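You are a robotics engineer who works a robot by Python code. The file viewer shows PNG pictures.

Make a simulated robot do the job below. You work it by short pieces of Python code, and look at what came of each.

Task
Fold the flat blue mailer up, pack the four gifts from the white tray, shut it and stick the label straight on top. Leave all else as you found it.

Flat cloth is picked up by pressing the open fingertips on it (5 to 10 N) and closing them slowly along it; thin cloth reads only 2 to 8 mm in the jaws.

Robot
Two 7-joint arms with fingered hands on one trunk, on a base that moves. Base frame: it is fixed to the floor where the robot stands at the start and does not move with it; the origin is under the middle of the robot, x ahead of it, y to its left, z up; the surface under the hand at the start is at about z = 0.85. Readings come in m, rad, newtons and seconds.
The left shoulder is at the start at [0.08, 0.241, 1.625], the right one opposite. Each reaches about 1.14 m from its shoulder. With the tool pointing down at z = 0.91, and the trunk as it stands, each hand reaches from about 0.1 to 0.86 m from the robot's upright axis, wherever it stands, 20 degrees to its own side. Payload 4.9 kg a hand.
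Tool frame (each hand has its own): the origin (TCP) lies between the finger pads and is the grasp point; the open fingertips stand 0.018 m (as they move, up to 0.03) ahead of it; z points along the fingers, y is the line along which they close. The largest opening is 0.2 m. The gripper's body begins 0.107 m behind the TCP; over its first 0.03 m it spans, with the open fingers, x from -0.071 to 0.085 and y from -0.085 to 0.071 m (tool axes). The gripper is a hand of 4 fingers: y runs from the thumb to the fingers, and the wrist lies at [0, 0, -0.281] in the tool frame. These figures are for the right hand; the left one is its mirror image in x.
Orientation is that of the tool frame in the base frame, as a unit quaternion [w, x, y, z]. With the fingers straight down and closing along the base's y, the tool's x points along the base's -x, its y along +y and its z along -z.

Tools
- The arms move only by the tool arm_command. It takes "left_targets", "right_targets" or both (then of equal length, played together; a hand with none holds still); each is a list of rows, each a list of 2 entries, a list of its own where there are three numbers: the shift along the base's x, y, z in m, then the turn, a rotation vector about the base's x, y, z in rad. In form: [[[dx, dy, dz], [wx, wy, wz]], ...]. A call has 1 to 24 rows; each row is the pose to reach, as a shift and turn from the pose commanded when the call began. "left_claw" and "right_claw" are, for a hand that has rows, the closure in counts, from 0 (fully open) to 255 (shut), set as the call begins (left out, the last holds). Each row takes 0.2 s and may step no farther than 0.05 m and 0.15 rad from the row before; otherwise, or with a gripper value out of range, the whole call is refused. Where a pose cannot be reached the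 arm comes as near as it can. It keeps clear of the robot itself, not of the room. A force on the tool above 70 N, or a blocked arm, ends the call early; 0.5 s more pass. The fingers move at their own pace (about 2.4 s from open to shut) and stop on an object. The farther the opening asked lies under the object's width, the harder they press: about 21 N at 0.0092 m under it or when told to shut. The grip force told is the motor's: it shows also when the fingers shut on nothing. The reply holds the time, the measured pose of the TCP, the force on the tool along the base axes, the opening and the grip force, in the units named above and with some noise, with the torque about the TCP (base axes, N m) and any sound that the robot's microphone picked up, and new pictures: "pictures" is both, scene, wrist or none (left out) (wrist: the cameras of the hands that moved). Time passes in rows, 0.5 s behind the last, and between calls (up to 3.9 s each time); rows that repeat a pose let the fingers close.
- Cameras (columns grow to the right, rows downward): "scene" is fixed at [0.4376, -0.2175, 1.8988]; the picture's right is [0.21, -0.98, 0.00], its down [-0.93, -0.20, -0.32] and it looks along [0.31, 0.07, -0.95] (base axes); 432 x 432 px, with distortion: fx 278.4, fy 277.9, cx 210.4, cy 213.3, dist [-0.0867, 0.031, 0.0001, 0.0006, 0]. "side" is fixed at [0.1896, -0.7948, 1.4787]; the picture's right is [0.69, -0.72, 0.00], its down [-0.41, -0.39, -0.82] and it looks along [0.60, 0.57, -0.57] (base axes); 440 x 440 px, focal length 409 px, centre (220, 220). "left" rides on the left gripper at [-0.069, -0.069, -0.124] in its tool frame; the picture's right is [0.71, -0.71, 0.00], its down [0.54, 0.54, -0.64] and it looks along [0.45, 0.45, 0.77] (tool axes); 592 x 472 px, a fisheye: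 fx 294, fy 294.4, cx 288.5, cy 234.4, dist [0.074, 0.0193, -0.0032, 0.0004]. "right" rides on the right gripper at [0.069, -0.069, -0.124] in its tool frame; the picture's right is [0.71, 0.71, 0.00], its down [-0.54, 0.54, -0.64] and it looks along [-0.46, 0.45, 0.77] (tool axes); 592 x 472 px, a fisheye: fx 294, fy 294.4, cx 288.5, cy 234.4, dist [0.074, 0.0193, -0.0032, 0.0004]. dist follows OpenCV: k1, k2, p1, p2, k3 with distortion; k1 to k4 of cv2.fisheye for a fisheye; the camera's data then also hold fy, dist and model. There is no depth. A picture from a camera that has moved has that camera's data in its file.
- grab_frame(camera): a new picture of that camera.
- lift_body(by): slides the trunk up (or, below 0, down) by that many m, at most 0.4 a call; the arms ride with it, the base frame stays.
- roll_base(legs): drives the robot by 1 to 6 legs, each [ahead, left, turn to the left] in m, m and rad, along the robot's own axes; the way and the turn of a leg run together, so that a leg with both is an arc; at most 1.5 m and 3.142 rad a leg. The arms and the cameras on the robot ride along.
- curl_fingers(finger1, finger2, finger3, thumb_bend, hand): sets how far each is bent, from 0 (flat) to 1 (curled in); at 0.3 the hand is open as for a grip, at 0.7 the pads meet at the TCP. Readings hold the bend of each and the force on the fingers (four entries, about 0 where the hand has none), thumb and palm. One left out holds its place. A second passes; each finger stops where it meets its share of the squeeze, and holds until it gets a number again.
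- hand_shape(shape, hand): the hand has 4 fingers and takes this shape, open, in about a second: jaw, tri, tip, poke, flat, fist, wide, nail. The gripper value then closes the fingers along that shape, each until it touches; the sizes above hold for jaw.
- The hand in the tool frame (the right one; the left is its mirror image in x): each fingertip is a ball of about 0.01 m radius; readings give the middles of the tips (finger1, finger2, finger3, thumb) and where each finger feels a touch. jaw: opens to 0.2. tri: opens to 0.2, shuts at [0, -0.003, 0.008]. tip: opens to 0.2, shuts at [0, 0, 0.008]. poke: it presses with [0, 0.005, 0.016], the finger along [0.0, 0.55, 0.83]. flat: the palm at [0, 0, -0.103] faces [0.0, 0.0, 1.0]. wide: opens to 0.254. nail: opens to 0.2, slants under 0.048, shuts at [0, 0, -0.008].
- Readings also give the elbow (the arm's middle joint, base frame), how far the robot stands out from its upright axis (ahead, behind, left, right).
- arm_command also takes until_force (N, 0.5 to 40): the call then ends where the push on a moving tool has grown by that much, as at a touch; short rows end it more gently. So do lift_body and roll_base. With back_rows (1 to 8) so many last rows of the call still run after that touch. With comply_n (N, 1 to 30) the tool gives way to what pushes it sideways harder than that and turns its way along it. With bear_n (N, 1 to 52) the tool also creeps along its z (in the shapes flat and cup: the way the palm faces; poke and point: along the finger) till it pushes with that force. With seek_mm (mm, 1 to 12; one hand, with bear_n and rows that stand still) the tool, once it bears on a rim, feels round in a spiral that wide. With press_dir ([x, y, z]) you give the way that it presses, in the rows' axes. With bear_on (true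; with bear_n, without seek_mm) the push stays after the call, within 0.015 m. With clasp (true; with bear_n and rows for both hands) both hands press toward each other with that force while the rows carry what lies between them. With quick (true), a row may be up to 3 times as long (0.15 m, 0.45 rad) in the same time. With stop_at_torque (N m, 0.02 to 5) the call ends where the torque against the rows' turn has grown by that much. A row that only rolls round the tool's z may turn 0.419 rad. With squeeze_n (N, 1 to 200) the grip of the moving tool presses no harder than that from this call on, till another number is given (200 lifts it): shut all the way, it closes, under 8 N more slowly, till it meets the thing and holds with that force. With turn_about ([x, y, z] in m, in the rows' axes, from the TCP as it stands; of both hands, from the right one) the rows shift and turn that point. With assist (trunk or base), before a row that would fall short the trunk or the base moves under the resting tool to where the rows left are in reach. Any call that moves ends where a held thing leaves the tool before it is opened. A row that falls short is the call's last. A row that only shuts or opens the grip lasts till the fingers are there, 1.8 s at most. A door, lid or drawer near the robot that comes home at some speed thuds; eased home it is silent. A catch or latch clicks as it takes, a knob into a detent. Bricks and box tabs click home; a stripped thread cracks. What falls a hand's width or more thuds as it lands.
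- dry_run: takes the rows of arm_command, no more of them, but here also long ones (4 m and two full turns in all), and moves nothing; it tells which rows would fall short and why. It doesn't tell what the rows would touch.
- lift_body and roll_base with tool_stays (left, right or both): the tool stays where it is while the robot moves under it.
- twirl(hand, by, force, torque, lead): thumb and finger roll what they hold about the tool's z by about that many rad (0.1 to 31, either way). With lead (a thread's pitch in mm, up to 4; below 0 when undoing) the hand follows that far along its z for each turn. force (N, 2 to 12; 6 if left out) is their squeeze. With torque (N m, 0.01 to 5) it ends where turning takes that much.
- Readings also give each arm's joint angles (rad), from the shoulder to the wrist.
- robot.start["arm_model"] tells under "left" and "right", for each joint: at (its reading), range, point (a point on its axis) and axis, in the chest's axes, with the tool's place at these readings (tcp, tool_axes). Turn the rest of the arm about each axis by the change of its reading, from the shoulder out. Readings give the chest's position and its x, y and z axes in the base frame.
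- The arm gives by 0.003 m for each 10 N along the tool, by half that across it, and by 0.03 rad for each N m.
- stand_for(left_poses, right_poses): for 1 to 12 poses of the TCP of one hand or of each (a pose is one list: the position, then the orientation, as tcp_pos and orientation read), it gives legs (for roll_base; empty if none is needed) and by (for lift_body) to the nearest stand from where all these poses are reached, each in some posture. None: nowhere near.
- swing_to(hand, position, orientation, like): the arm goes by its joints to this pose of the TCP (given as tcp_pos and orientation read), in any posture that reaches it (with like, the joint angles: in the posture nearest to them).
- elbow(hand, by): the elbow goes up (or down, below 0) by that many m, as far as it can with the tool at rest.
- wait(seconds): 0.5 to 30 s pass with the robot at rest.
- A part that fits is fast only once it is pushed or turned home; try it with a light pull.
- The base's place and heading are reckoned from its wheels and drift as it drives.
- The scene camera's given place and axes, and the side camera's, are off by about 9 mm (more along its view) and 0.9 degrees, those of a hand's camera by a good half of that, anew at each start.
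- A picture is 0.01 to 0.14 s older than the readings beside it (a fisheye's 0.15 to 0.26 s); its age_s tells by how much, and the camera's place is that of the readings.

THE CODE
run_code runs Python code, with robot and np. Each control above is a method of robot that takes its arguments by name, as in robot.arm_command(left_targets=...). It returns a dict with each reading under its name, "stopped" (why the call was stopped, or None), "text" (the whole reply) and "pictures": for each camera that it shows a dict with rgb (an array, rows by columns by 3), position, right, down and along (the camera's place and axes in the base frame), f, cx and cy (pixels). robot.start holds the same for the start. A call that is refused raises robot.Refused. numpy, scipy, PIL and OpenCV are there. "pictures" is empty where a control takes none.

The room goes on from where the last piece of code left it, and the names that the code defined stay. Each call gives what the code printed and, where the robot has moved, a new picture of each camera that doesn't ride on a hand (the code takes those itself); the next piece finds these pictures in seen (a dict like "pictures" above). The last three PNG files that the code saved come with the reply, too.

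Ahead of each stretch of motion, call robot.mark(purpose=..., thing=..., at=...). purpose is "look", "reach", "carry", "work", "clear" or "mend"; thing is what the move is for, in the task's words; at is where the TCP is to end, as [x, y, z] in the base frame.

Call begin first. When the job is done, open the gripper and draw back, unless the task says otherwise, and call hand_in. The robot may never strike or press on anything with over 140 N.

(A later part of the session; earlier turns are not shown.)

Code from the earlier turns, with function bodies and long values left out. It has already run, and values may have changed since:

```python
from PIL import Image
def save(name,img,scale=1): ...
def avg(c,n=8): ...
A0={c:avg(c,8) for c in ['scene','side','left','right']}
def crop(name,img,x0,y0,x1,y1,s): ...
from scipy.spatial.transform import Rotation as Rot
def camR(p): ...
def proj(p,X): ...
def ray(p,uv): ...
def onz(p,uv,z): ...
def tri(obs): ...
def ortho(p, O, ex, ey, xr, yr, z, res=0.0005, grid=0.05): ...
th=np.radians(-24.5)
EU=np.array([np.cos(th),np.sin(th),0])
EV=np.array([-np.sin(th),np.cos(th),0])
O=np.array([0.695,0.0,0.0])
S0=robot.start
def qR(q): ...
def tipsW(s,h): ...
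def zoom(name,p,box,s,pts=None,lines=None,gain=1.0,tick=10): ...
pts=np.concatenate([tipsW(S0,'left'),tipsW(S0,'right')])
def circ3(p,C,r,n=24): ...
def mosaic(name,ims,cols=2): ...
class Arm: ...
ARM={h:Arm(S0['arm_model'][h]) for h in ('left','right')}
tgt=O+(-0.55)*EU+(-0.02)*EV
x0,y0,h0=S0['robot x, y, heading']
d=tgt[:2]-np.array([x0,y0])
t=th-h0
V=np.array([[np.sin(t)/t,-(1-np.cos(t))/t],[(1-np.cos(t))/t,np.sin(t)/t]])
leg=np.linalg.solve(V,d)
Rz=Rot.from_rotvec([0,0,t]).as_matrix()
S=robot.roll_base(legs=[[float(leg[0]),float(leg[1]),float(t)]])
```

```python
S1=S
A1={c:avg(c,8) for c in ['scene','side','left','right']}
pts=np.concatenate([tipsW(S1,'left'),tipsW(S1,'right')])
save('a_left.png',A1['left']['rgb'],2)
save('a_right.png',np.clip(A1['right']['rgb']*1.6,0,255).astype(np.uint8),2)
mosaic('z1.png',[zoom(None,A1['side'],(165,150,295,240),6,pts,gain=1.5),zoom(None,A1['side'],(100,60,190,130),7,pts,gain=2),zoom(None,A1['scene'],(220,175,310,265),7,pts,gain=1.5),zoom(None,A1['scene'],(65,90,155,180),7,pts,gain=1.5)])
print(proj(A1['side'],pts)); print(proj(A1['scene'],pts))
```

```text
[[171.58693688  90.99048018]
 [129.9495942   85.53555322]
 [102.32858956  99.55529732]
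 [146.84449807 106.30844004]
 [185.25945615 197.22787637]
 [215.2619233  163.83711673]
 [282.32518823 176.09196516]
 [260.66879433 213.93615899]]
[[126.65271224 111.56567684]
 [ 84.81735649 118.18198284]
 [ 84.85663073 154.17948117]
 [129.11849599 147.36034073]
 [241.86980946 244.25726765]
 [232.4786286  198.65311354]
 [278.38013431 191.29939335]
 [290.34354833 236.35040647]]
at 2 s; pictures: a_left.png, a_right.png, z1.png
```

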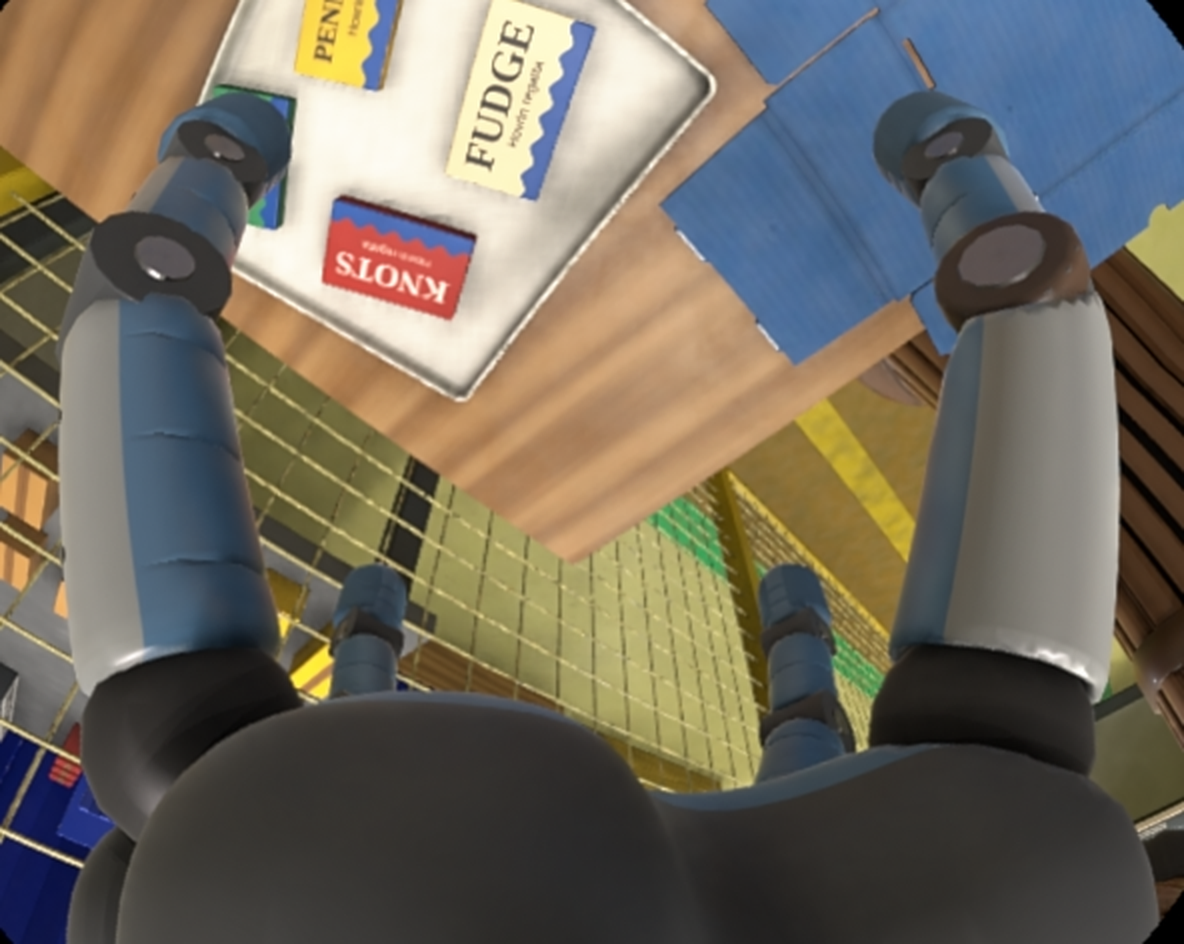

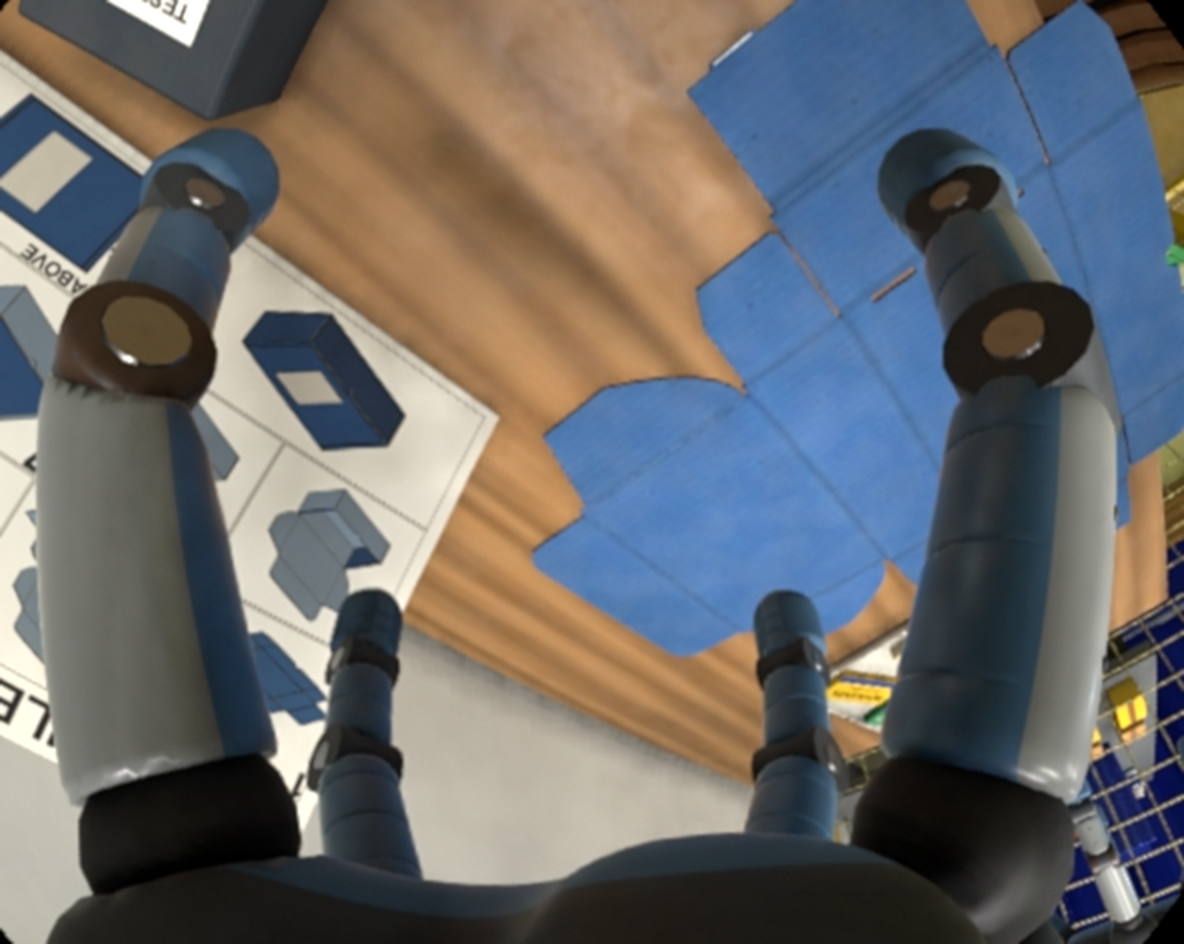

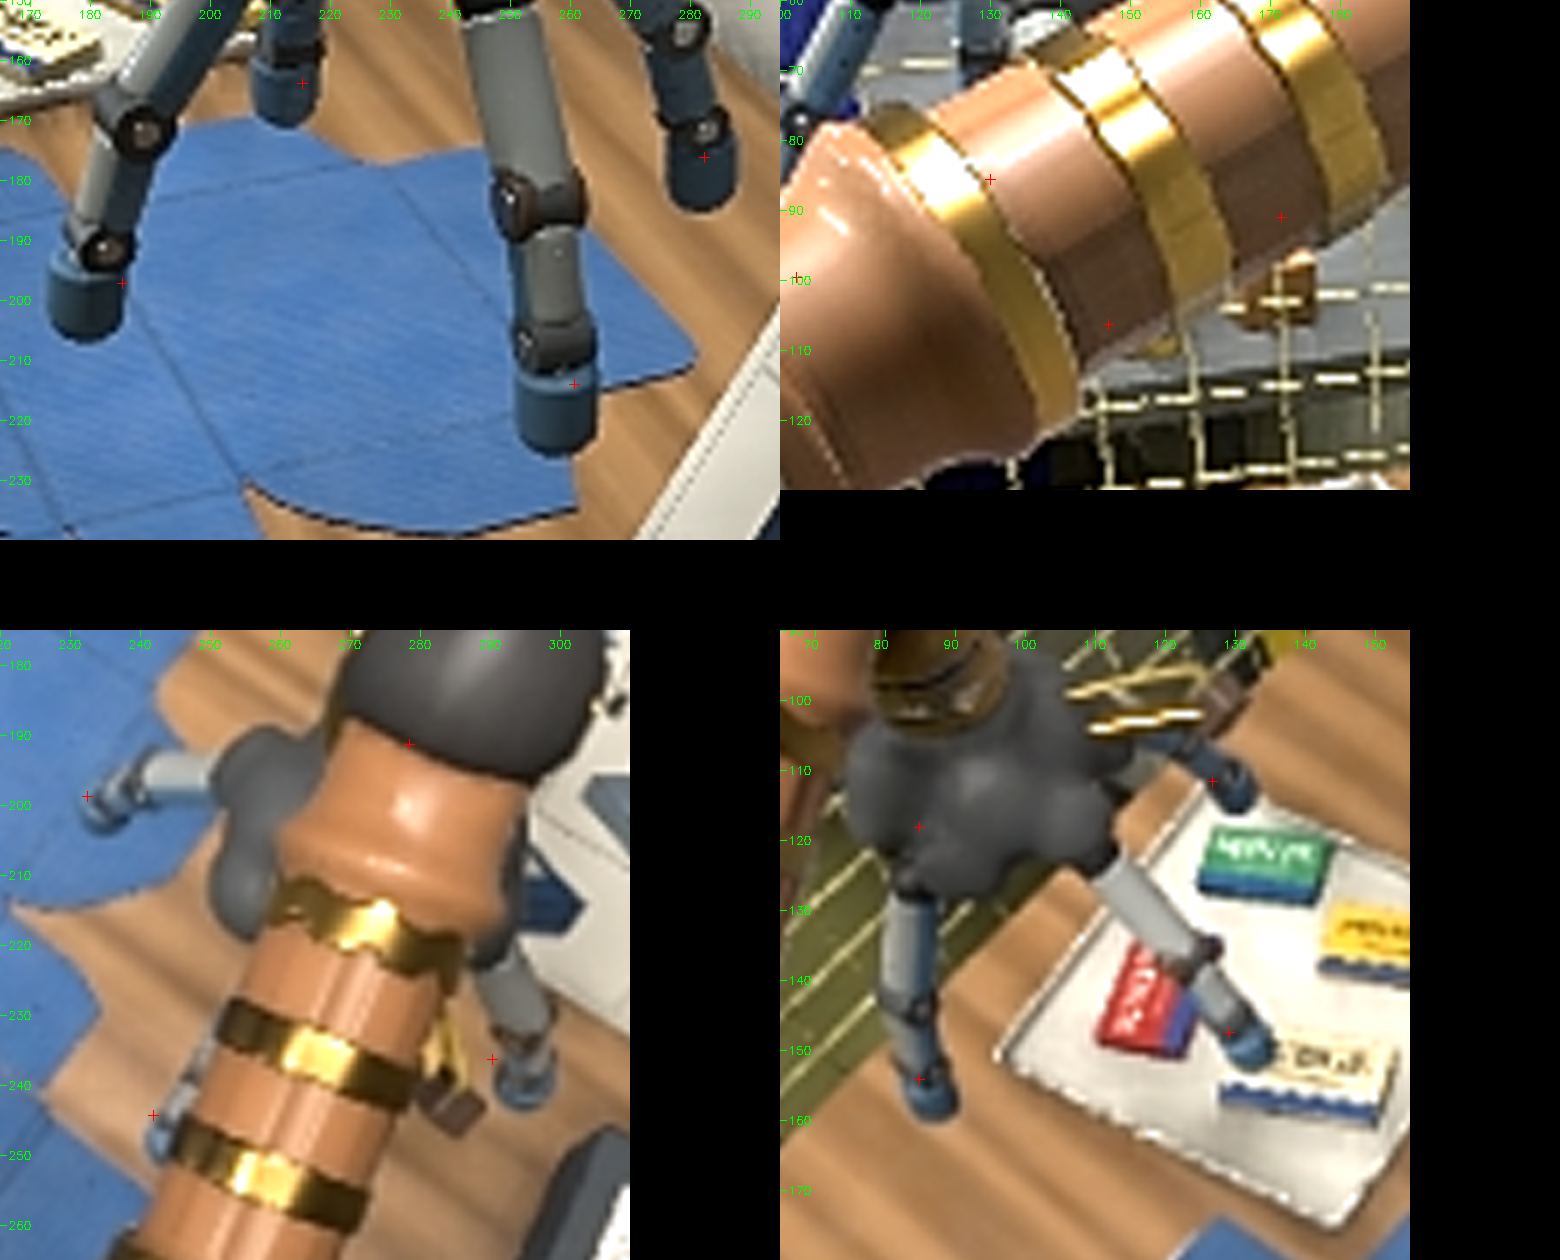

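```python
from scipy.optimize import least_squares
from scipy.ndimage import map_coordinates, gaussian_filter
DIM=dict(a=0.130,b=0.081,H=0.080,ec=0.127,el=0.204,so=0.211,ss=0.219,si=0.297,bi=0.077,lid=0.321,lw=0.120,lf=0.192,tk=0.396,tw=0.115,Hb=0.080)
def flat_edges(D):
    E=[] # (p0,p1,type) ; outline: blue lies to the left of p0->p1 in (u,v) for sgn=+1
    def add(p0,p1,t):
        E.append((np.array(p0,float),np.array(p1,float),t))
        E.append((np.array([p1[0],-p1[1]]),np.array([p0[0],-p0[1]]),t))
    a,b,H=D['a'],D['b'],D['H']
    add((-b-H,0.12),(-b-H,0.02),'o')
    add((-b-0.01,D['el']),(-b-0.055,D['el']),'o')
    add((b+0.055,D['el']),(b+0.01,D['el']),'o')
    add((-D['bi'],D['si']-0.005),(-D['bi'],D['ss']+0.005),'o')
    add((D['bi'],D['ss']+0.005),(D['bi'],D['si']-0.005),'o')
    add((0.02,D['si']),(-0.02,D['si']),'o')
    add((0.073,D['si']),(0.06,D['si']),'o'); add((-0.06,D['si']),(-0.073,D['si']),'o')
    add((0.285,D['lf']),(0.245,D['lf']),'o')
    add((0.378,D['tw']),(0.33,D['tw']),'o')
    add((D['tk'],0.005),(D['tk'],0.095),'o')
    for uu in (-b,b,b+D['Hb'],D['lid']): add((uu,0.005),(uu,0.11),'c')
    add((-0.018,a),(0.018,a),'c')
    add((-b-0.07,D['ec']),(-b-0.01,D['ec']),'c'); add((b+0.01,D['ec']),(b+0.07,D['ec']),'c')
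    add((0.175,D['lw']),(0.305,D['lw']),'c')
    add((-0.07,(D['so']+D['ss'])/2),(0.07,(D['so']+D['ss'])/2),'d')
    return E
def samp(D,n=8):
    Pn=[];Nn=[];Ty=[]
    for p0,p1,t in flat_edges(D):
        d=(p1-p0)/np.linalg.norm(p1-p0); nn=np.array([d[1],-d[0]]) # outward
        for s in (np.arange(n)+.5)/n: Pn.append(p0+s*(p1-p0)); Nn.append(nn); Ty.append(t)
    return np.array(Pn),np.array(Nn),np.array(Ty)
def W2(bp,uv):
    c,s=np.cos(bp[2]),np.sin(bp[2]); uv=np.atleast_2d(uv)
    return np.stack([bp[0]+c*uv[:,0]-s*uv[:,1],bp[1]+s*uv[:,0]+c*uv[:,1],np.full(len(uv),bp[3])],1)
def adj(p,c6,odo=None):
    # correction in the camera's own axes
    q=dict(p); R=camR(p); pos=np.array(p['position'])+c6[:3]@R
    R2=Rot.from_rotvec(c6[3:]).as_matrix().T@R
    if odo is not None:
        Q=Rot.from_rotvec([0,0,odo[2]]).as_matrix(); c0=np.array([0.7,0,0])
        pos=Q@(pos-c0)+c0+np.r_[odo[:2],0]; R2=R2@Q.T
    q['position']=pos; q['right'],q['down'],q['along']=R2; return q
FING=np.array([[0.052,-0.12],[0.095,-0.052],[0.11,-0.016],[0.1125,0.008]])
def hand_pts(s,h):
    R=qR(s[h+'_orientation']); p=np.array(s[h+'_tcp_pos']); L=[]
    for d in ([1,0],[0,1],[-1,0],[0,-1]):
        for i in range(3):
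            for t in np.linspace(0,1,5):
                r,z=FING[i]*(1-t)+FING[i+1]*t; L.append((p+R@np.array([r*d[0],r*d[1],z]),0.022))
    for z,r in ((-0.13,0.075),(-0.17,0.07),(-0.22,0.06),(-0.28,0.07)): L.append((p+R@np.array([0,0,z]),r))
    w=p+R@np.array([0,0,-0.281]); e=np.array(s[h+'_elbow'])
    for t in np.linspace(0,1,10): L.append((w*(1-t)+e*t,0.075))
    return L
def occl(p,X,s,own=None):
    o=np.zeros(len(X),bool); d=X-p['position']; Ln=np.linalg.norm(d,axis=1); d=d/Ln[:,None]
    for h in ('left','right'):
        for k,(C,r) in enumerate(hand_pts(s,h)):
            if h==own and k>=60: continue
            t=np.clip(d@(C-p['position']),0,Ln)
            o|=np.linalg.norm(p['position']+d*t[:,None]-C,axis=1)<r
    return o
def measure(p,s,bp,D,rng,own=None):
    Pn,Nn,Ty=samp(D); img=p['rgb'].astype(float)
    blue=(img[...,2]-img[...,0]); lum=img[...,2]
    ts=np.arange(-rng,rng+1e-9,0.00025); out=[]
    oc=occl(p,W2(bp,Pn),s,own)
    for i in range(len(Pn)):
        if oc[i]: continue
        tn=np.array([-Nn[i][1],Nn[i][0]]); prof=0; ok=True
        for k in (-0.003,-0.0015,0,0.0015,0.003):
            q=proj(p,W2(bp,Pn[i]+k*tn+ts[:,None]*Nn[i]))
            if q.min()<3 or q[:,0].max()>img.shape[1]-4 or q[:,1].max()>img.shape[0]-4: ok=False;break
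            prof=prof+map_coordinates(blue if Ty[i]=='o' else lum,[q[:,1],q[:,0]],order=1)/5
        if not ok: continue
        if Ty[i]=='o':
            g=-np.gradient(gaussian_filter(prof,4)); j=g.argmax()
            if prof[0]<20 or prof[-1]>5 or j<3 or j>len(ts)-4: continue
        else:
            sg=4 if Ty[i]=='c' else 16
            g=gaussian_filter(prof,sg*3)-gaussian_filter(prof,sg); j=g.argmax()
            if g[j]<(1.5 if Ty[i]=='c' else 0.8) or j<3 or j>len(ts)-4: continue
        out.append((i,proj(p,W2(bp,Pn[i]+ts[j]*Nn[i]))[0]))
    return out
# fingertip observations (centre of the visible tip cylinder, about r=0.1125, z=0.004)
def tipc(s,h,k):
    t=np.array(s[h+'_fingertips'][k]); t=t*np.array([1.022,1.022,1])+np.array([0,0,-0.002])
    return np.array(s[h+'_tcp_pos'])+qR(s[h+'_orientation'])@t
TO=[('side',0,'right',0,(165.2,199.8)),('side',0,'right',3,(247.5,198.6)),('side',0,'left',0,(74.3,99.0)),('side',0,'left',1,(20.3,99.3)),
    ('side',1,'right',0,(179.3,199.8)),('side',1,'right',1,(212.5,164.8)),('side',1,'right',2,(281.7,178.7)),('side',1,'right',3,(257.7,218.3)),
    ('scene',0,'right',1,(208.5,212.0)),('scene',0,'right',0,(237.5,253.0)),('scene',0,'right',3,(278.3,225.0)),('scene',0,'left',0,(67.8,168.3)),('scene',0,'left',2,(43.0,230.0)),('scene',0,'left',3,(87.0,204.0)),
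    ('scene',1,'right',1,(234.8,200.5)),('scene',1,'right',3,(295.0,239.2)),('scene',1,'left',0,(129.7,112.8)),('scene',1,'left',2,(86.7,156.5)),('scene',1,'left',3,(131.8,149.3)),
    ('right',1,'right',0,(467.0,91.0)),('right',1,'right',1,(393.5,310.5)),('right',1,'right',2,(184.0,310.0)),('right',1,'right',3,(112.0,90.0)),
    ('left',1,'left',0,(118.0,73.0)),('left',1,'left',1,(185.5,297.5)),('left',1,'left',2,(396.0,297.0)),('left',1,'left',3,(464.5,72.5))]
SS=[S0,S1]; AA=[A0,A1]
keys=list(DIM); CN=['scene','side','left','right']
x=np.r_[np.zeros(24),np.zeros(3),0.695,-0.002,th,0.853,[DIM[k] for k in keys]]
def unpack(x): return {c:x[6*i:6*i+6] for i,c in enumerate(CN)},x[24:27],x[27:31],dict(zip(keys,x[31:]))
def camx(c,k,C,odo): return adj(AA[k][c],C[c],odo if (k==0 or c in('scene','side')) else None)
views=[('scene',0),('scene',1),('side',0),('side',1),('right',0),('right',1),('left',0),('left',1)]
def toS1(X,odo):
    Q=Rot.from_rotvec([0,0,odo[2]]).as_matrix(); c0=np.array([0.7,0,0]); return Q@(X-c0)+c0+np.r_[odo[:2],0]
def resid(x,MS,det=False):
    C,odo,bp,D=unpack(x); r=[]; Pn,Nn,Ty=samp(D); dd={}
    for (c,k),m in MS.items():
        if not m: continue
        p=camx(c,k,C,odo); ii=[a for a,b in m]; q=np.array([b for a,b in m])
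        X=onz(p,q,bp[3]); cs,sn=np.cos(bp[2]),np.sin(bp[2]); dx=X[:,:2]-bp[:2]
        uv=np.stack([cs*dx[:,0]+sn*dx[:,1],-sn*dx[:,0]+cs*dx[:,1]],1)
        e=((uv-Pn[ii])*Nn[ii]).sum(1); dd[(c,k)]=(len(e),round(float(np.median(np.abs(e))*1000),2)); r.append(e/0.0015)
    te=[]
    for c,k,h,f,uv in TO:
        X=tipc(SS[k],h,f); X=toS1(X,odo) if k==0 else X
        e=proj(camx(c,k,C,odo),X)[0]-uv; te.append(e); r.append(e/(0.7 if c in('scene','side') else 2.5))
    for c in CN:
        sp,sr=(0.008,0.012) if c in('scene','side') else (0.005,0.007)
        r.append(C[c][:3]/sp); r.append(C[c][3:]/sr)
    r.append(odo/np.array([0.01,0.01,0.02])); r.append([(bp[3]-0.853)/0.004]); r.append((x[31:]-[DIM[k] for k in keys])/0.005)
    if det: print(dd); print(np.round(te,1).tolist())
    return np.concatenate(r)
# coarse start: a few corners picked in the pictures
CO=[('right',0,(0.077,-0.297),(320.0,36.5)),('right',0,(-0.077,-0.297),(456,3.5)),('right',0,(0.161,-0.124),(292.5,193)),('right',0,(0.0425,-0.124),(381.5,168.5)),('right',0,(0.0425,0.124),(399.5,286.5)),
    ('right',1,(0.077,-0.297),(344.5,46)),('right',1,(0.161,-0.124),(372.5,195)),('right',1,(0.161,0.124),(443.5,281)),('right',1,(0.0425,-0.124),(447,142.5)),
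    ('left',1,(0.077,0.297),(331,103.5)),('left',1,(-0.077,0.297),(398,182)),('left',1,(0.0425,0.124),(460,32))]
for c,oo in (('scene',[((0.0425,0.124),(440,812)),((-0.0425,0.124),(438,983)),((0.0425,-0.124),(936,814)),((-0.0425,-0.124),(934,984)),((-0.077,0.297),(93,1046)),((-0.077,-0.297),(1280,1052))]),
             ('side',[((0.0425,0.124),(425,826)),((-0.0425,0.124),(424,998)),((0.0425,-0.124),(927,830)),((-0.0425,-0.124),(925,1003)),((0.077,0.297),(78,756)),((-0.077,-0.297),(1277,1075))])):
    for uv,(col,row) in oo:
        X=np.r_[O[:2],0.853]+(0.45-row*0.0005)*EU+(0.34-col*0.0005)*EV
        CO.append((c,0,uv,proj(A0[c],X)[0]))
def r0(x):
    C,odo,bp,D=unpack(x)
    return np.r_[resid(x,{}),np.concatenate([(proj(camx(c,k,C,odo),W2(bp,uv))[0]-q)/0.7 for c,k,uv,q in CO])]
x=least_squares(r0,x,x_scale=0.005,loss='soft_l1').x
for rng in (0.008,0.006):
    C,odo,bp,D=unpack(x)
    MS={(c,k):measure(camx(c,k,C,odo),SS[k],bp,D,rng,own=c) for c,k in views}
    x=least_squares(resid,x,args=(MS,),x_scale=0.005,loss='soft_l1').x
resid(x,MS,True)
C,odo,bp,D=unpack(x)
print({c:np.round(C[c],4) for c in C},odo,bp,np.degrees(bp[2]),{k:round(v,4) for k,v in D.items()})
```

```text
{('scene', 0): (213, 0.26), ('scene', 1): (207, 0.24), ('side', 0): (229, 0.42), ('side', 1): (244, 0.42), ('right', 0): (143, 0.25), ('right', 1): (119, 0.32), ('left', 0): (22, 0.41), ('left', 1): (52, 0.3)}
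[[0.2, 0.7], [0.1, 0.9], [-0.3, 0.4], [-0.1, 0.5], [0.1, 0.0], [-0.2, 0.1], [-0.2, -0.0], [-0.3, 0.3], [0.2, 0.0], [-0.3, -0.7], [-0.2, -0.2], [-0.5, -0.1], [-0.5, 0.0], [-0.4, -0.0], [-0.1, -0.1], [-0.9, 0.2], [0.2, -0.4], [0.3, -0.6], [0.5, -0.2], [0.7, 1.5], [-0.3, 1.1], [-0.5, 1.0], [-3.2, -0.4], [-0.2, -0.6], [1.5, 0.0], [-1.3, 1.3], [1.0, 0.3]]
{'scene': array([-0.0036,  0.0027,  0.0001,  0.0045,  0.0027,  0.0146]), 'side': array([ 0.0016, -0.0044,  0.0055, -0.0038,  0.0078, -0.0007]), 'left': array([-0.0021,  0.005 , -0.0008,  0.0044, -0.0043, -0.0013]), 'right': array([ 0.0037, -0.0057,  0.0022,  0.0016, -0.005 , -0.0065])} [0.00129096 0.00824305 0.02089594] [ 0.70105427  0.00828791 -0.42631972  0.84979991] -24.426320941331166 {'a': np.float64(0.1309), 'b': np.float64(0.0819), 'H': np.float64(0.0809), 'ec': np.float64(0.1273), 'el': np.float64(0.2054), 'so': np.float64(0.211), 'ss': np.float64(0.219), 'si': np.float64(0.2982), 'bi': np.float64(0.0775), 'lid': np.float64(0.3235), 'lw': np.float64(0.1201), 'lf': np.float64(0.1919), 'tk': np.float64(0.3988), 'tw': np.float64(0.1156), 'Hb': np.float64(0.0808)}
at 2 s; pictures: none, as the robot has not moved
```

```python
CAL=dict(C); ODO=odo.copy(); DIM=dict(D); XBA=x.copy()
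TO0=np.array([bp[0],bp[1],bp[3]-0.003]); TR=Rot.from_rotvec([0,0,bp[2]]).as_matrix()
def t2b(p): return TO0+np.asarray(p,float)@TR.T
def b2t(p): return (np.asarray(p,float)-TO0)@TR
def camT(c,p):
    q=adj(p,CAL[c],ODO if c in('scene','side') else None)
    q['raw']=p
    q['position']=b2t(q['position'])
    for k in ('right','down','along'): q[k]=np.asarray(q[k])@TR
    return q
def look(cs=('scene','side','left','right'),n=4): return {c:camT(c,avg(c,n)) for c in cs}
def rv(v): return Rot.from_rotvec(np.asarray(v,float)).as_matrix()
RD=np.diag([-1.,1,-1])
def ori(yaw,tilt=0,az=0):
    # fingers down, turned by yaw; then tilted so that the fingers point toward azimuth az (deg, table frame)
    a=np.radians(az); return rv(np.radians(tilt)*np.array([np.sin(a),-np.cos(a),0]))@rv([0,0,np.radians(yaw)])@RD
def meas(h,s=None):
    s=s or S; return b2t(s[h+'_tcp_pos']),TR.T@qR(s[h+'_orientation'])
def tipsT(h,s=None):
    s=s or S; return b2t(tipsW(s,h))
CMD={h:meas(h) for h in ('left','right')}
def sync(h): CMD[h]=meas(h)
from scipy.spatial.transform import Slerp
def dense(start,wps,v,w,rnd):
    # wps: (p,R[,speed]) ; returns dense path with a time in rows
    Ps=[np.array(start[0],float)];Rs=[start[1]];Ts=[0.]
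    for wp in wps:
        p=np.array(wp[0],float); R=Rs[-1] if wp[1] is None else wp[1]; vv=wp[2] if len(wp)>2 else v
        dt=max(np.linalg.norm(p-Ps[-1])/vv,Rot.from_matrix(R@Rs[-1].T).magnitude()/w,1e-4)
        Ps.append(p);Rs.append(R);Ts.append(Ts[-1]+dt)
    return np.array(Ps),Rs,np.array(Ts)
def sample(Ps,Rs,Ts,n,rnd):
    sl=Slerp(Ts,Rot.from_matrix(np.array(Rs))); out=[]; T=Ts[-1]
    for k in range(1,n+1):
        t=T*k/n; hw=min(rnd*T/n,t,T-t)
        tt=np.clip(t+np.linspace(-hw,hw,7),0,T)
        p=np.stack([np.interp(tt,Ts,Ps[:,i]) for i in range(3)],1).mean(0)
        out.append((p,sl(tt).mean().as_matrix()))
    return out
def rows_of(start,poses):
    return [[(TR@(p-start[0])).round(5).tolist(),(TR@Rot.from_matrix(R@start[1].T).as_rotvec()).round(5).tolist()] for p,R in poses]
def mkplan(L=None,R=None,v=0.042,w=0.135,rnd=1.0,nmin=1,hold=0):
    dd={h:dense(CMD[h],wp,v,w,rnd) for h,wp in (('left',L),('right',R)) if wp is not None}
    n=max(nmin,int(np.ceil(max(d[2][-1] for d in dd.values())-1e-6)))
    pl={h:sample(*d,n,rnd) for h,d in dd.items()}
    for h in pl: pl[h]+= [pl[h][-1]]*hold
    return pl
def dry(pl):
    n=len(next(iter(pl.values()))); idx=np.unique(np.linspace(0,n-1,min(n,24)).round().astype(int))
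    r=robot.dry_run(**{h+'_targets':rows_of(CMD[h],[pl[h][i] for i in idx]) for h in pl}); print(n,'rows:',r['text'])
LOG=[]
def rep(hs=('left','right')):
    for h in hs:
        p,R=meas(h)
        print(h[0].upper(),'p',p.round(4),'z',R[:,2].round(2),'F',(np.array(S[h+'_force'])@TR).round(1),'w',S[h+'_grip_width'],'g',S[h+'_gripper_force'],'ff',S[h+'_finger forces'],'q',np.round(S[h+'_joint angles'],2).tolist())
    extra=[l for l in S['text'].split('\n') if not any(l.startswith(k) for k in ('left_','right_','t:','trunk','robot x','stands','chest'))]
    print('t',S['t'],'stopped:',S['stopped'],extra)
def run(pl,lc=None,rc=None,quiet=False,**kw):
    global S
    n=len(next(iter(pl.values()))); nc=int(np.ceil(n/24)); cuts=np.linspace(0,n,nc+1).round().astype(int)
    for a,b in zip(cuts[:-1],cuts[1:]):
        args={h+'_targets':rows_of(CMD[h],pl[h][a:b]) for h in pl}
        if lc is not None: args['left_claw']=int(lc)
        if rc is not None: args['right_claw']=int(rc)
        S=robot.arm_command(**args,**kw); LOG.append(S)
        for h in pl:
            CMD[h]=pl[h][b-1]
            if S['stopped'] or 'bear_n' in kw or 'comply_n' in kw: sync(h)
        if S['stopped']: break
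    if not quiet: rep(tuple(pl))
    return S
def mark(purpose,thing,p): robot.mark(purpose=purpose,thing=thing,at=[round(float(a),4) for a in t2b(p)])
print(CMD)
RL=ori(-135); RF=ori(-25,48,20)
print(RF[:,2])
pl=mkplan(L=[((0.05,0.10,0.13),ori(-100)),((0.03,0.05,0.04),RL)],R=[((-0.10,-0.16,0.16),ori(-15,28,20)),((-0.20,-0.08,0.06),ori(-22,43,20)),((-0.195,-0.06,-0.025),RF)])
dry(pl)
```

```text
{'left': (array([0.10533613, 0.33308407, 0.23140009]), array([[-0.99987787, -0.0154449 , -0.00238952],
       [-0.01544854,  0.99987952,  0.00151318],
       [ 0.00236586,  0.00154991, -0.999996  ]])), 'right': (array([ 0.16884782, -0.28145771,  0.21910009]), array([[-9.99880602e-01, -1.54463235e-02, -4.38170650e-04],
       [-1.54471505e-02,  9.99878782e-01,  1.95135094e-03],
       [ 4.07976337e-04,  1.95788644e-03, -9.99998000e-01]]))}
[ 0.69832771  0.2541705  -0.66913061]
18 rows: every row is in reach
left fingertips at the last pose, as now bent (base frame): [[0.647, 0.004, 0.879], [0.789, -0.06, 0.878], [0.853, 0.081, 0.878], [0.711, 0.146, 0.879]]
right fingertips at the last pose, as now bent (base frame): [[0.46, 0.116, 0.76], [0.563, 0.108, 0.874], [0.551, -0.046, 0.874], [0.447, -0.039, 0.759]]
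at 2 s; pictures: scene, side
```

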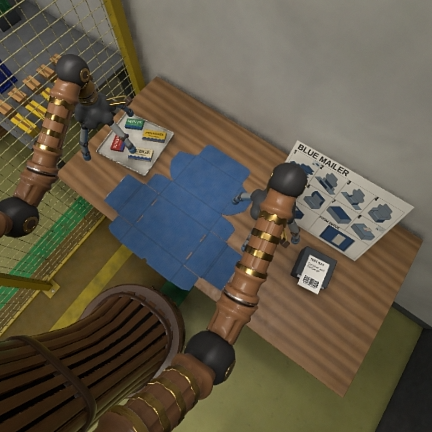

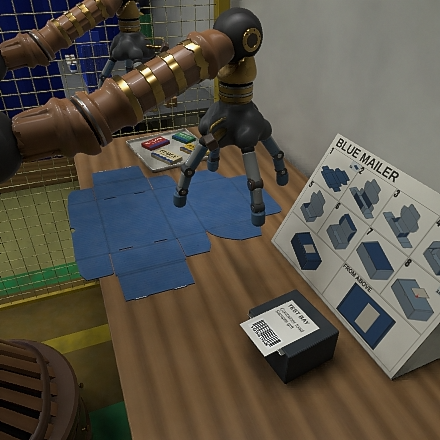

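```python
mark('reach','blue mailer: base and front wall',(-0.195,-0.06,-0.025))
run(pl,lc=204,rc=250)
print(S['left_fingertips'],S['left_bend'],S['right_fingertips'],S['right_bend'])
V=look()
mosaic('w.png',[zoom(None,V['left'],(0,0,592,472),1.4,tick=50),zoom(None,V['right'],(0,0,592,472),1.4,tick=50)])
zoom('s.png',V['side'],(0,20,260,320),4,np.r_[tipsT('left'),tipsT('right')],gain=1.5,tick=20);
```

```text
L p [0.0298 0.052  0.0385] z [-0.  0. -1.] F [ 0.4  0.6 -0.9] w 0.0407 g 0.0 ff [0.0, 0.1, 0.0, 0.1, 0.0, 0.0] q [0.02, 0.19, -0.41, 1.43, 0.08, -1.61, -0.41]
R p [-0.1941 -0.0594 -0.0201] z [ 0.71  0.25 -0.65] F [-3.   0.8  8.4] w 0.1046 g 0.0 ff [0.0, 0.0, 9.5, 0.1, 0.0, 0.1] q [0.0, -0.65, -0.31, 1.68, -0.33, -0.21, -0.66]
t 6.8 stopped: None ["left joints allow a turn about the tool's z of: [2.618, -3.491]", "right joints allow a turn about the tool's z of: [0.0, -3.84]", 'the right forearm leant on something, up to 18 N']
[[-0.0294, -0.0001, 0.0078], [0.0006, 0.0293, 0.0074], [0.0291, -0.0004, 0.0072], [0.0002, -0.0304, 0.0084]] [0.62, 0.62, 0.62, 0.62] [[0.0587, -0.0003, 0.0091], [0.0, 0.0591, 0.0077], [-0.0683, 0.0055, 0.0074], [-0.0004, -0.0631, 0.0078]] [0.5, 0.5, 0.47, 0.49]
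at 8 s; pictures: scene, side, w.png, s.png
```

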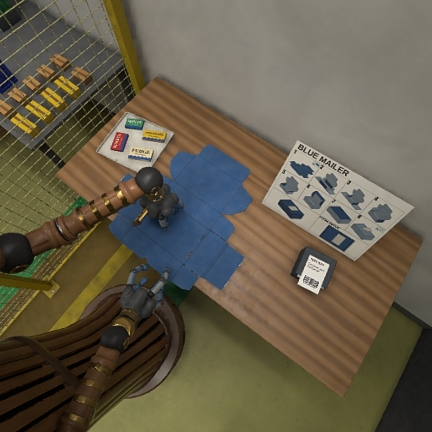

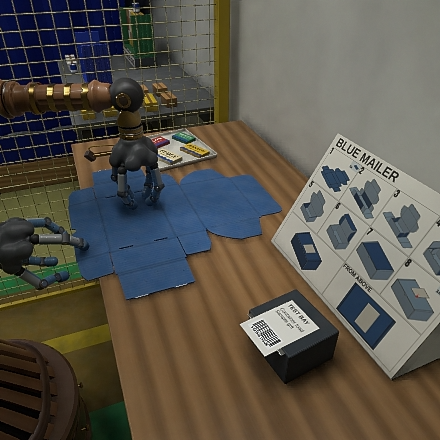

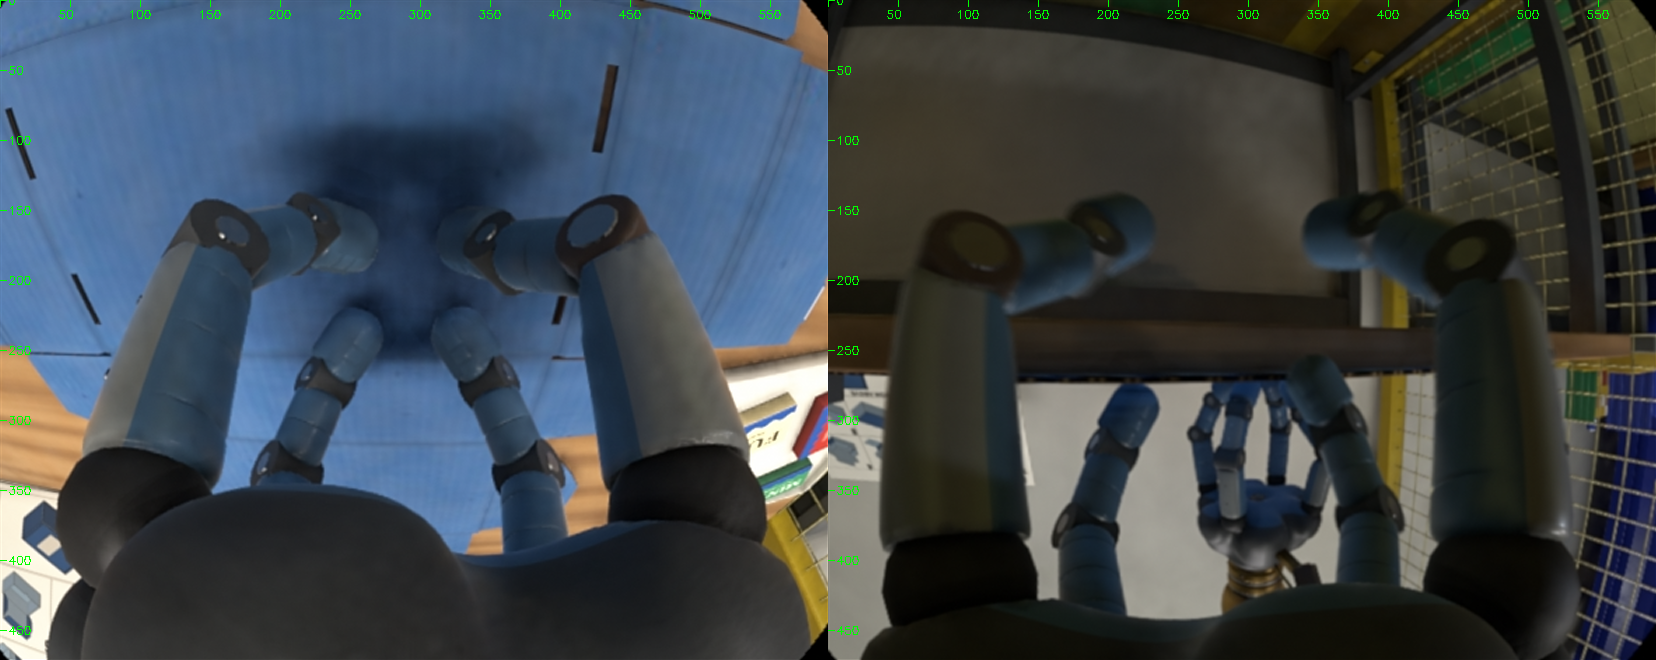

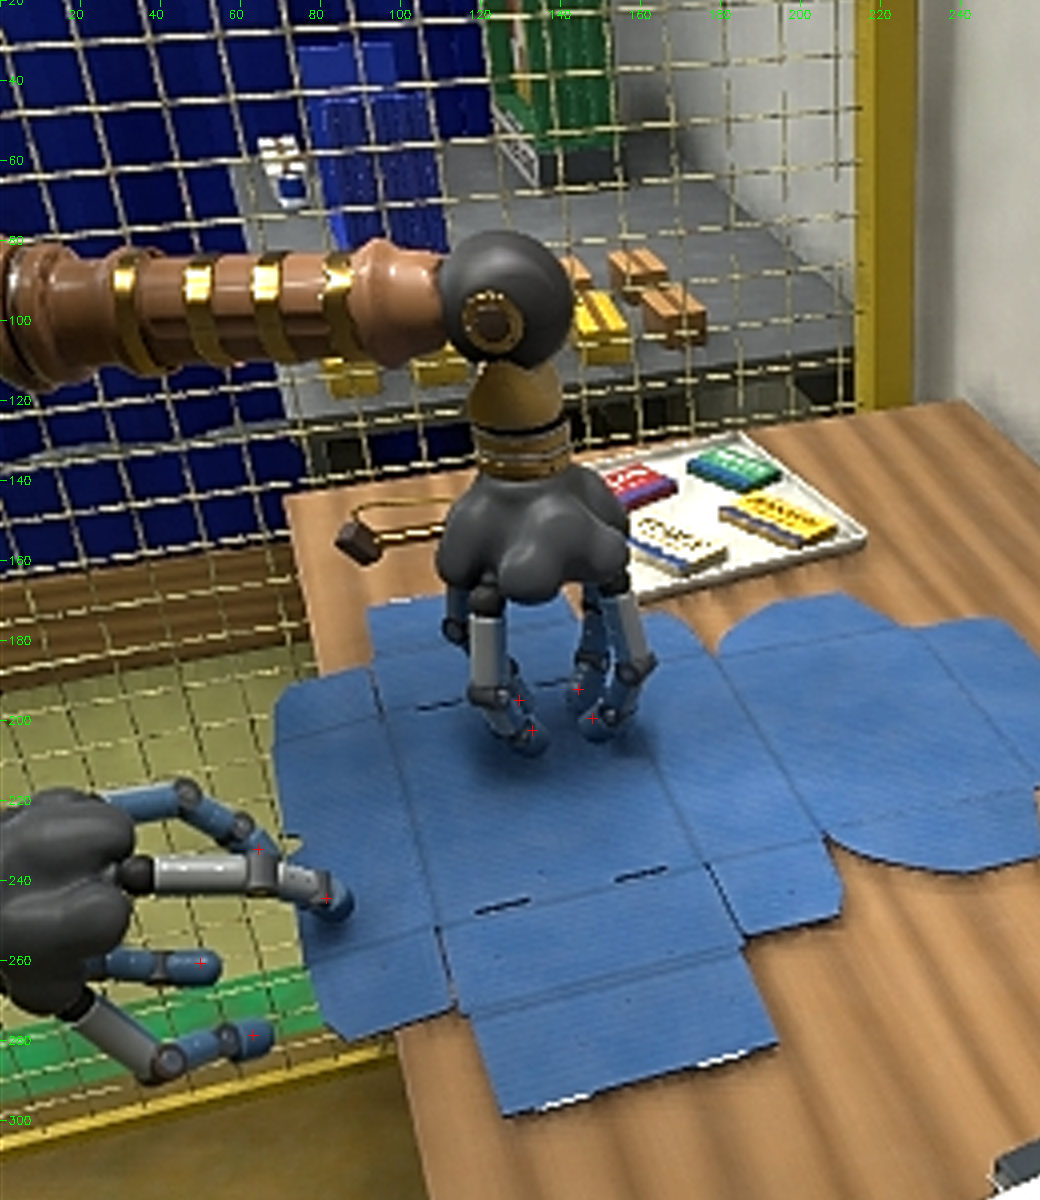

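```python
r=robot.grab_frame(camera='scene'); print(r['text'][:3000])
print(S['text'])
print(tipsT('right').round(4))
zoom('s.png',V['scene'],(0,150,260,432),4,np.r_[tipsT('left'),tipsT('right')],gain=1.5,tick=20);
save('o1.png',ortho(V['scene'],(0,0),(1,0,0),(0,1,0),(-0.22,0.45),(-0.34,0.34),0.003,res=0.0006))
```

```text
taken
t: 6.8
left_tcp_pos: [0.7497, 0.0433, 0.8853]
left_orientation: [-0.002, 0.984, 0.178, 0.0]
left_force: [0.6, 0.4, -0.9]
left_moment: [-0.02, 0.0, 0.0]
left_grip_width: 0.0407
left_gripper_force: 0.0
left_shape: jaw
left_bend: [0.62, 0.62, 0.62, 0.62]
left_finger forces: [0.0, 0.1, 0.0, 0.1, 0.0, 0.0]
left_fingertips: [[-0.0294, -0.0001, 0.0078], [0.0006, 0.0293, 0.0074], [0.0291, -0.0004, 0.0072], [0.0002, -0.0304, 0.0084]]
left_joint angles: [0.016, 0.192, -0.41, 1.428, 0.075, -1.606, -0.414]
left_elbow: [0.4598, 0.3402, 1.1938]
right_tcp_pos: [0.4998, 0.0345, 0.8267]
right_orientation: [0.392, 0.379, 0.827, 0.14]
right_force: [-2.4, 2.0, 8.4]
right_moment: [-0.54, -0.49, -0.07]
right_grip_width: 0.1046
right_gripper_force: 0.0
right_shape: jaw
right_bend: [0.5, 0.5, 0.47, 0.49]
right_finger forces: [0.0, 0.0, 9.5, 0.1, 0.0, 0.1]
right_fingertips: [[0.0587, -0.0003, 0.0091], [0.0, 0.0591, 0.0077], [-0.0683, 0.0055, 0.0074], [-0.0004, -0.0631, 0.0078]]
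right_touch: [-, -, [-0.0702, -0.0001, 0.0192], -]
right_joint angles: [0.002, -0.648, -0.311, 1.681, -0.33, -0.211, -0.663]
right_elbow: [-0.0531, 0.0629, 1.2443]
left joints allow a turn about the tool's z of: [2.618, -3.491]
right joints allow a turn about the tool's z of: [0.0, -3.84]
the right forearm leant on something, up to 18 N
trunk travel left (down, up): [-0.643, 0.197]
robot x, y, heading: [0.1834, 0.2126, -0.408]
stands out: [0.66, 0.3, 0.319, 0.32]
chest position: [0.1833, 0.2091, 1.6259]
chest axes: [[0.9171, -0.3986, -0.0007], [0.3986, 0.9171, 0.0007], [0.0004, -0.0009, 1.0]]
[[-0.2272 -0.0278 -0.058 ]
 [-0.1773 -0.0085  0.0061]
 [-0.1417 -0.0872  0.015 ]
 [-0.2003 -0.1098 -0.0583]]
at 10 s; pictures: s.png, o1.png
```

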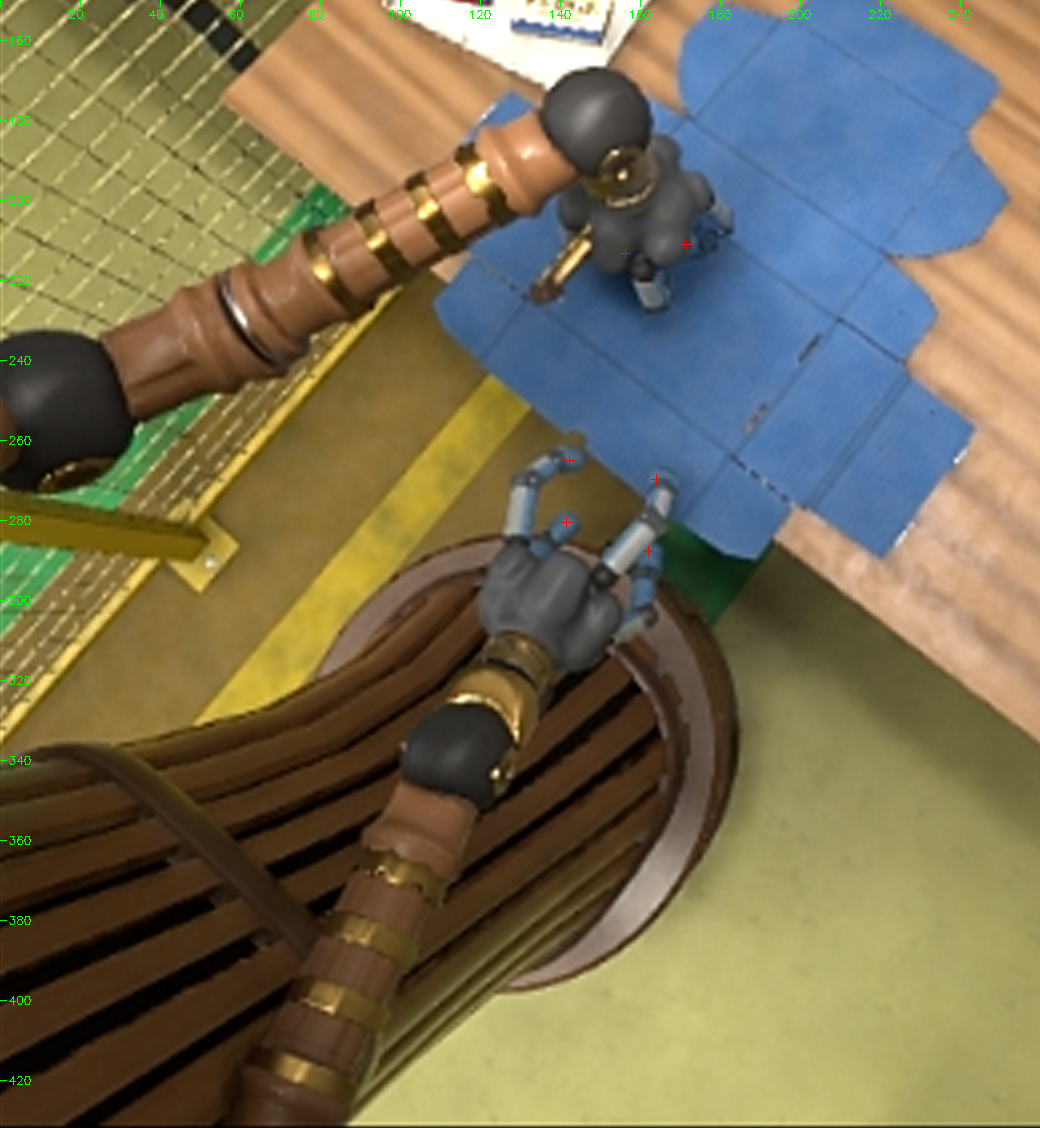

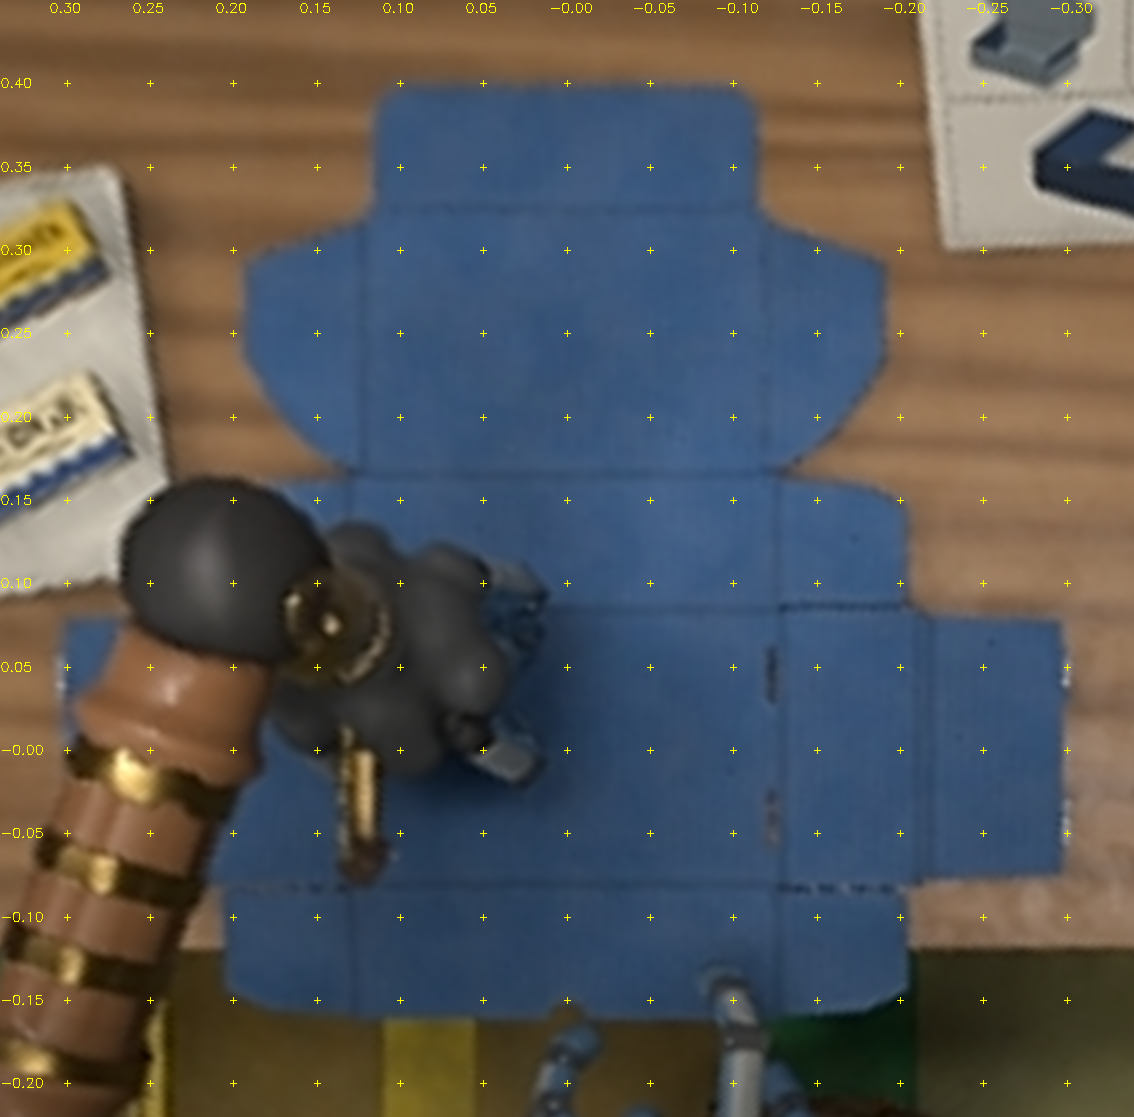

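```python
p,R=meas('right'); print('touch',p+R@np.array([-0.0702,-0.0001,0.0192]))
V=look(n=6)
B1={c:camT(c,A1[c]) for c in A1}
mosaic('w.png',[zoom(None,B1['side'],(60,160,290,310),6,gain=1.6),zoom(None,V['side'],(60,160,290,310),6,gain=1.6)],cols=1)
save('o1.png',ortho(V['left'],(0,0),(1,0,0),(0,1,0),(-0.12,0.42),(-0.32,0.32),0.003,res=0.0005))
zoom('s.png',V['right'],(100,180,592,340),3,np.r_[tipsT('left'),tipsT('right')],lines=[[(-0.163,-0.2,0.003),(-0.163,0.2,0.003)],[(-0.118,-0.4,0.0),(-0.118,0.4,0.0)]],gain=2.5,tick=20);
print(V['right']['position'])
```

```text
touch [-0.13309168 -0.0898609   0.00532915]
[-0.33709895 -0.10896998 -0.01918026]
at 13 s; pictures: w.png, o1.png, s.png
```

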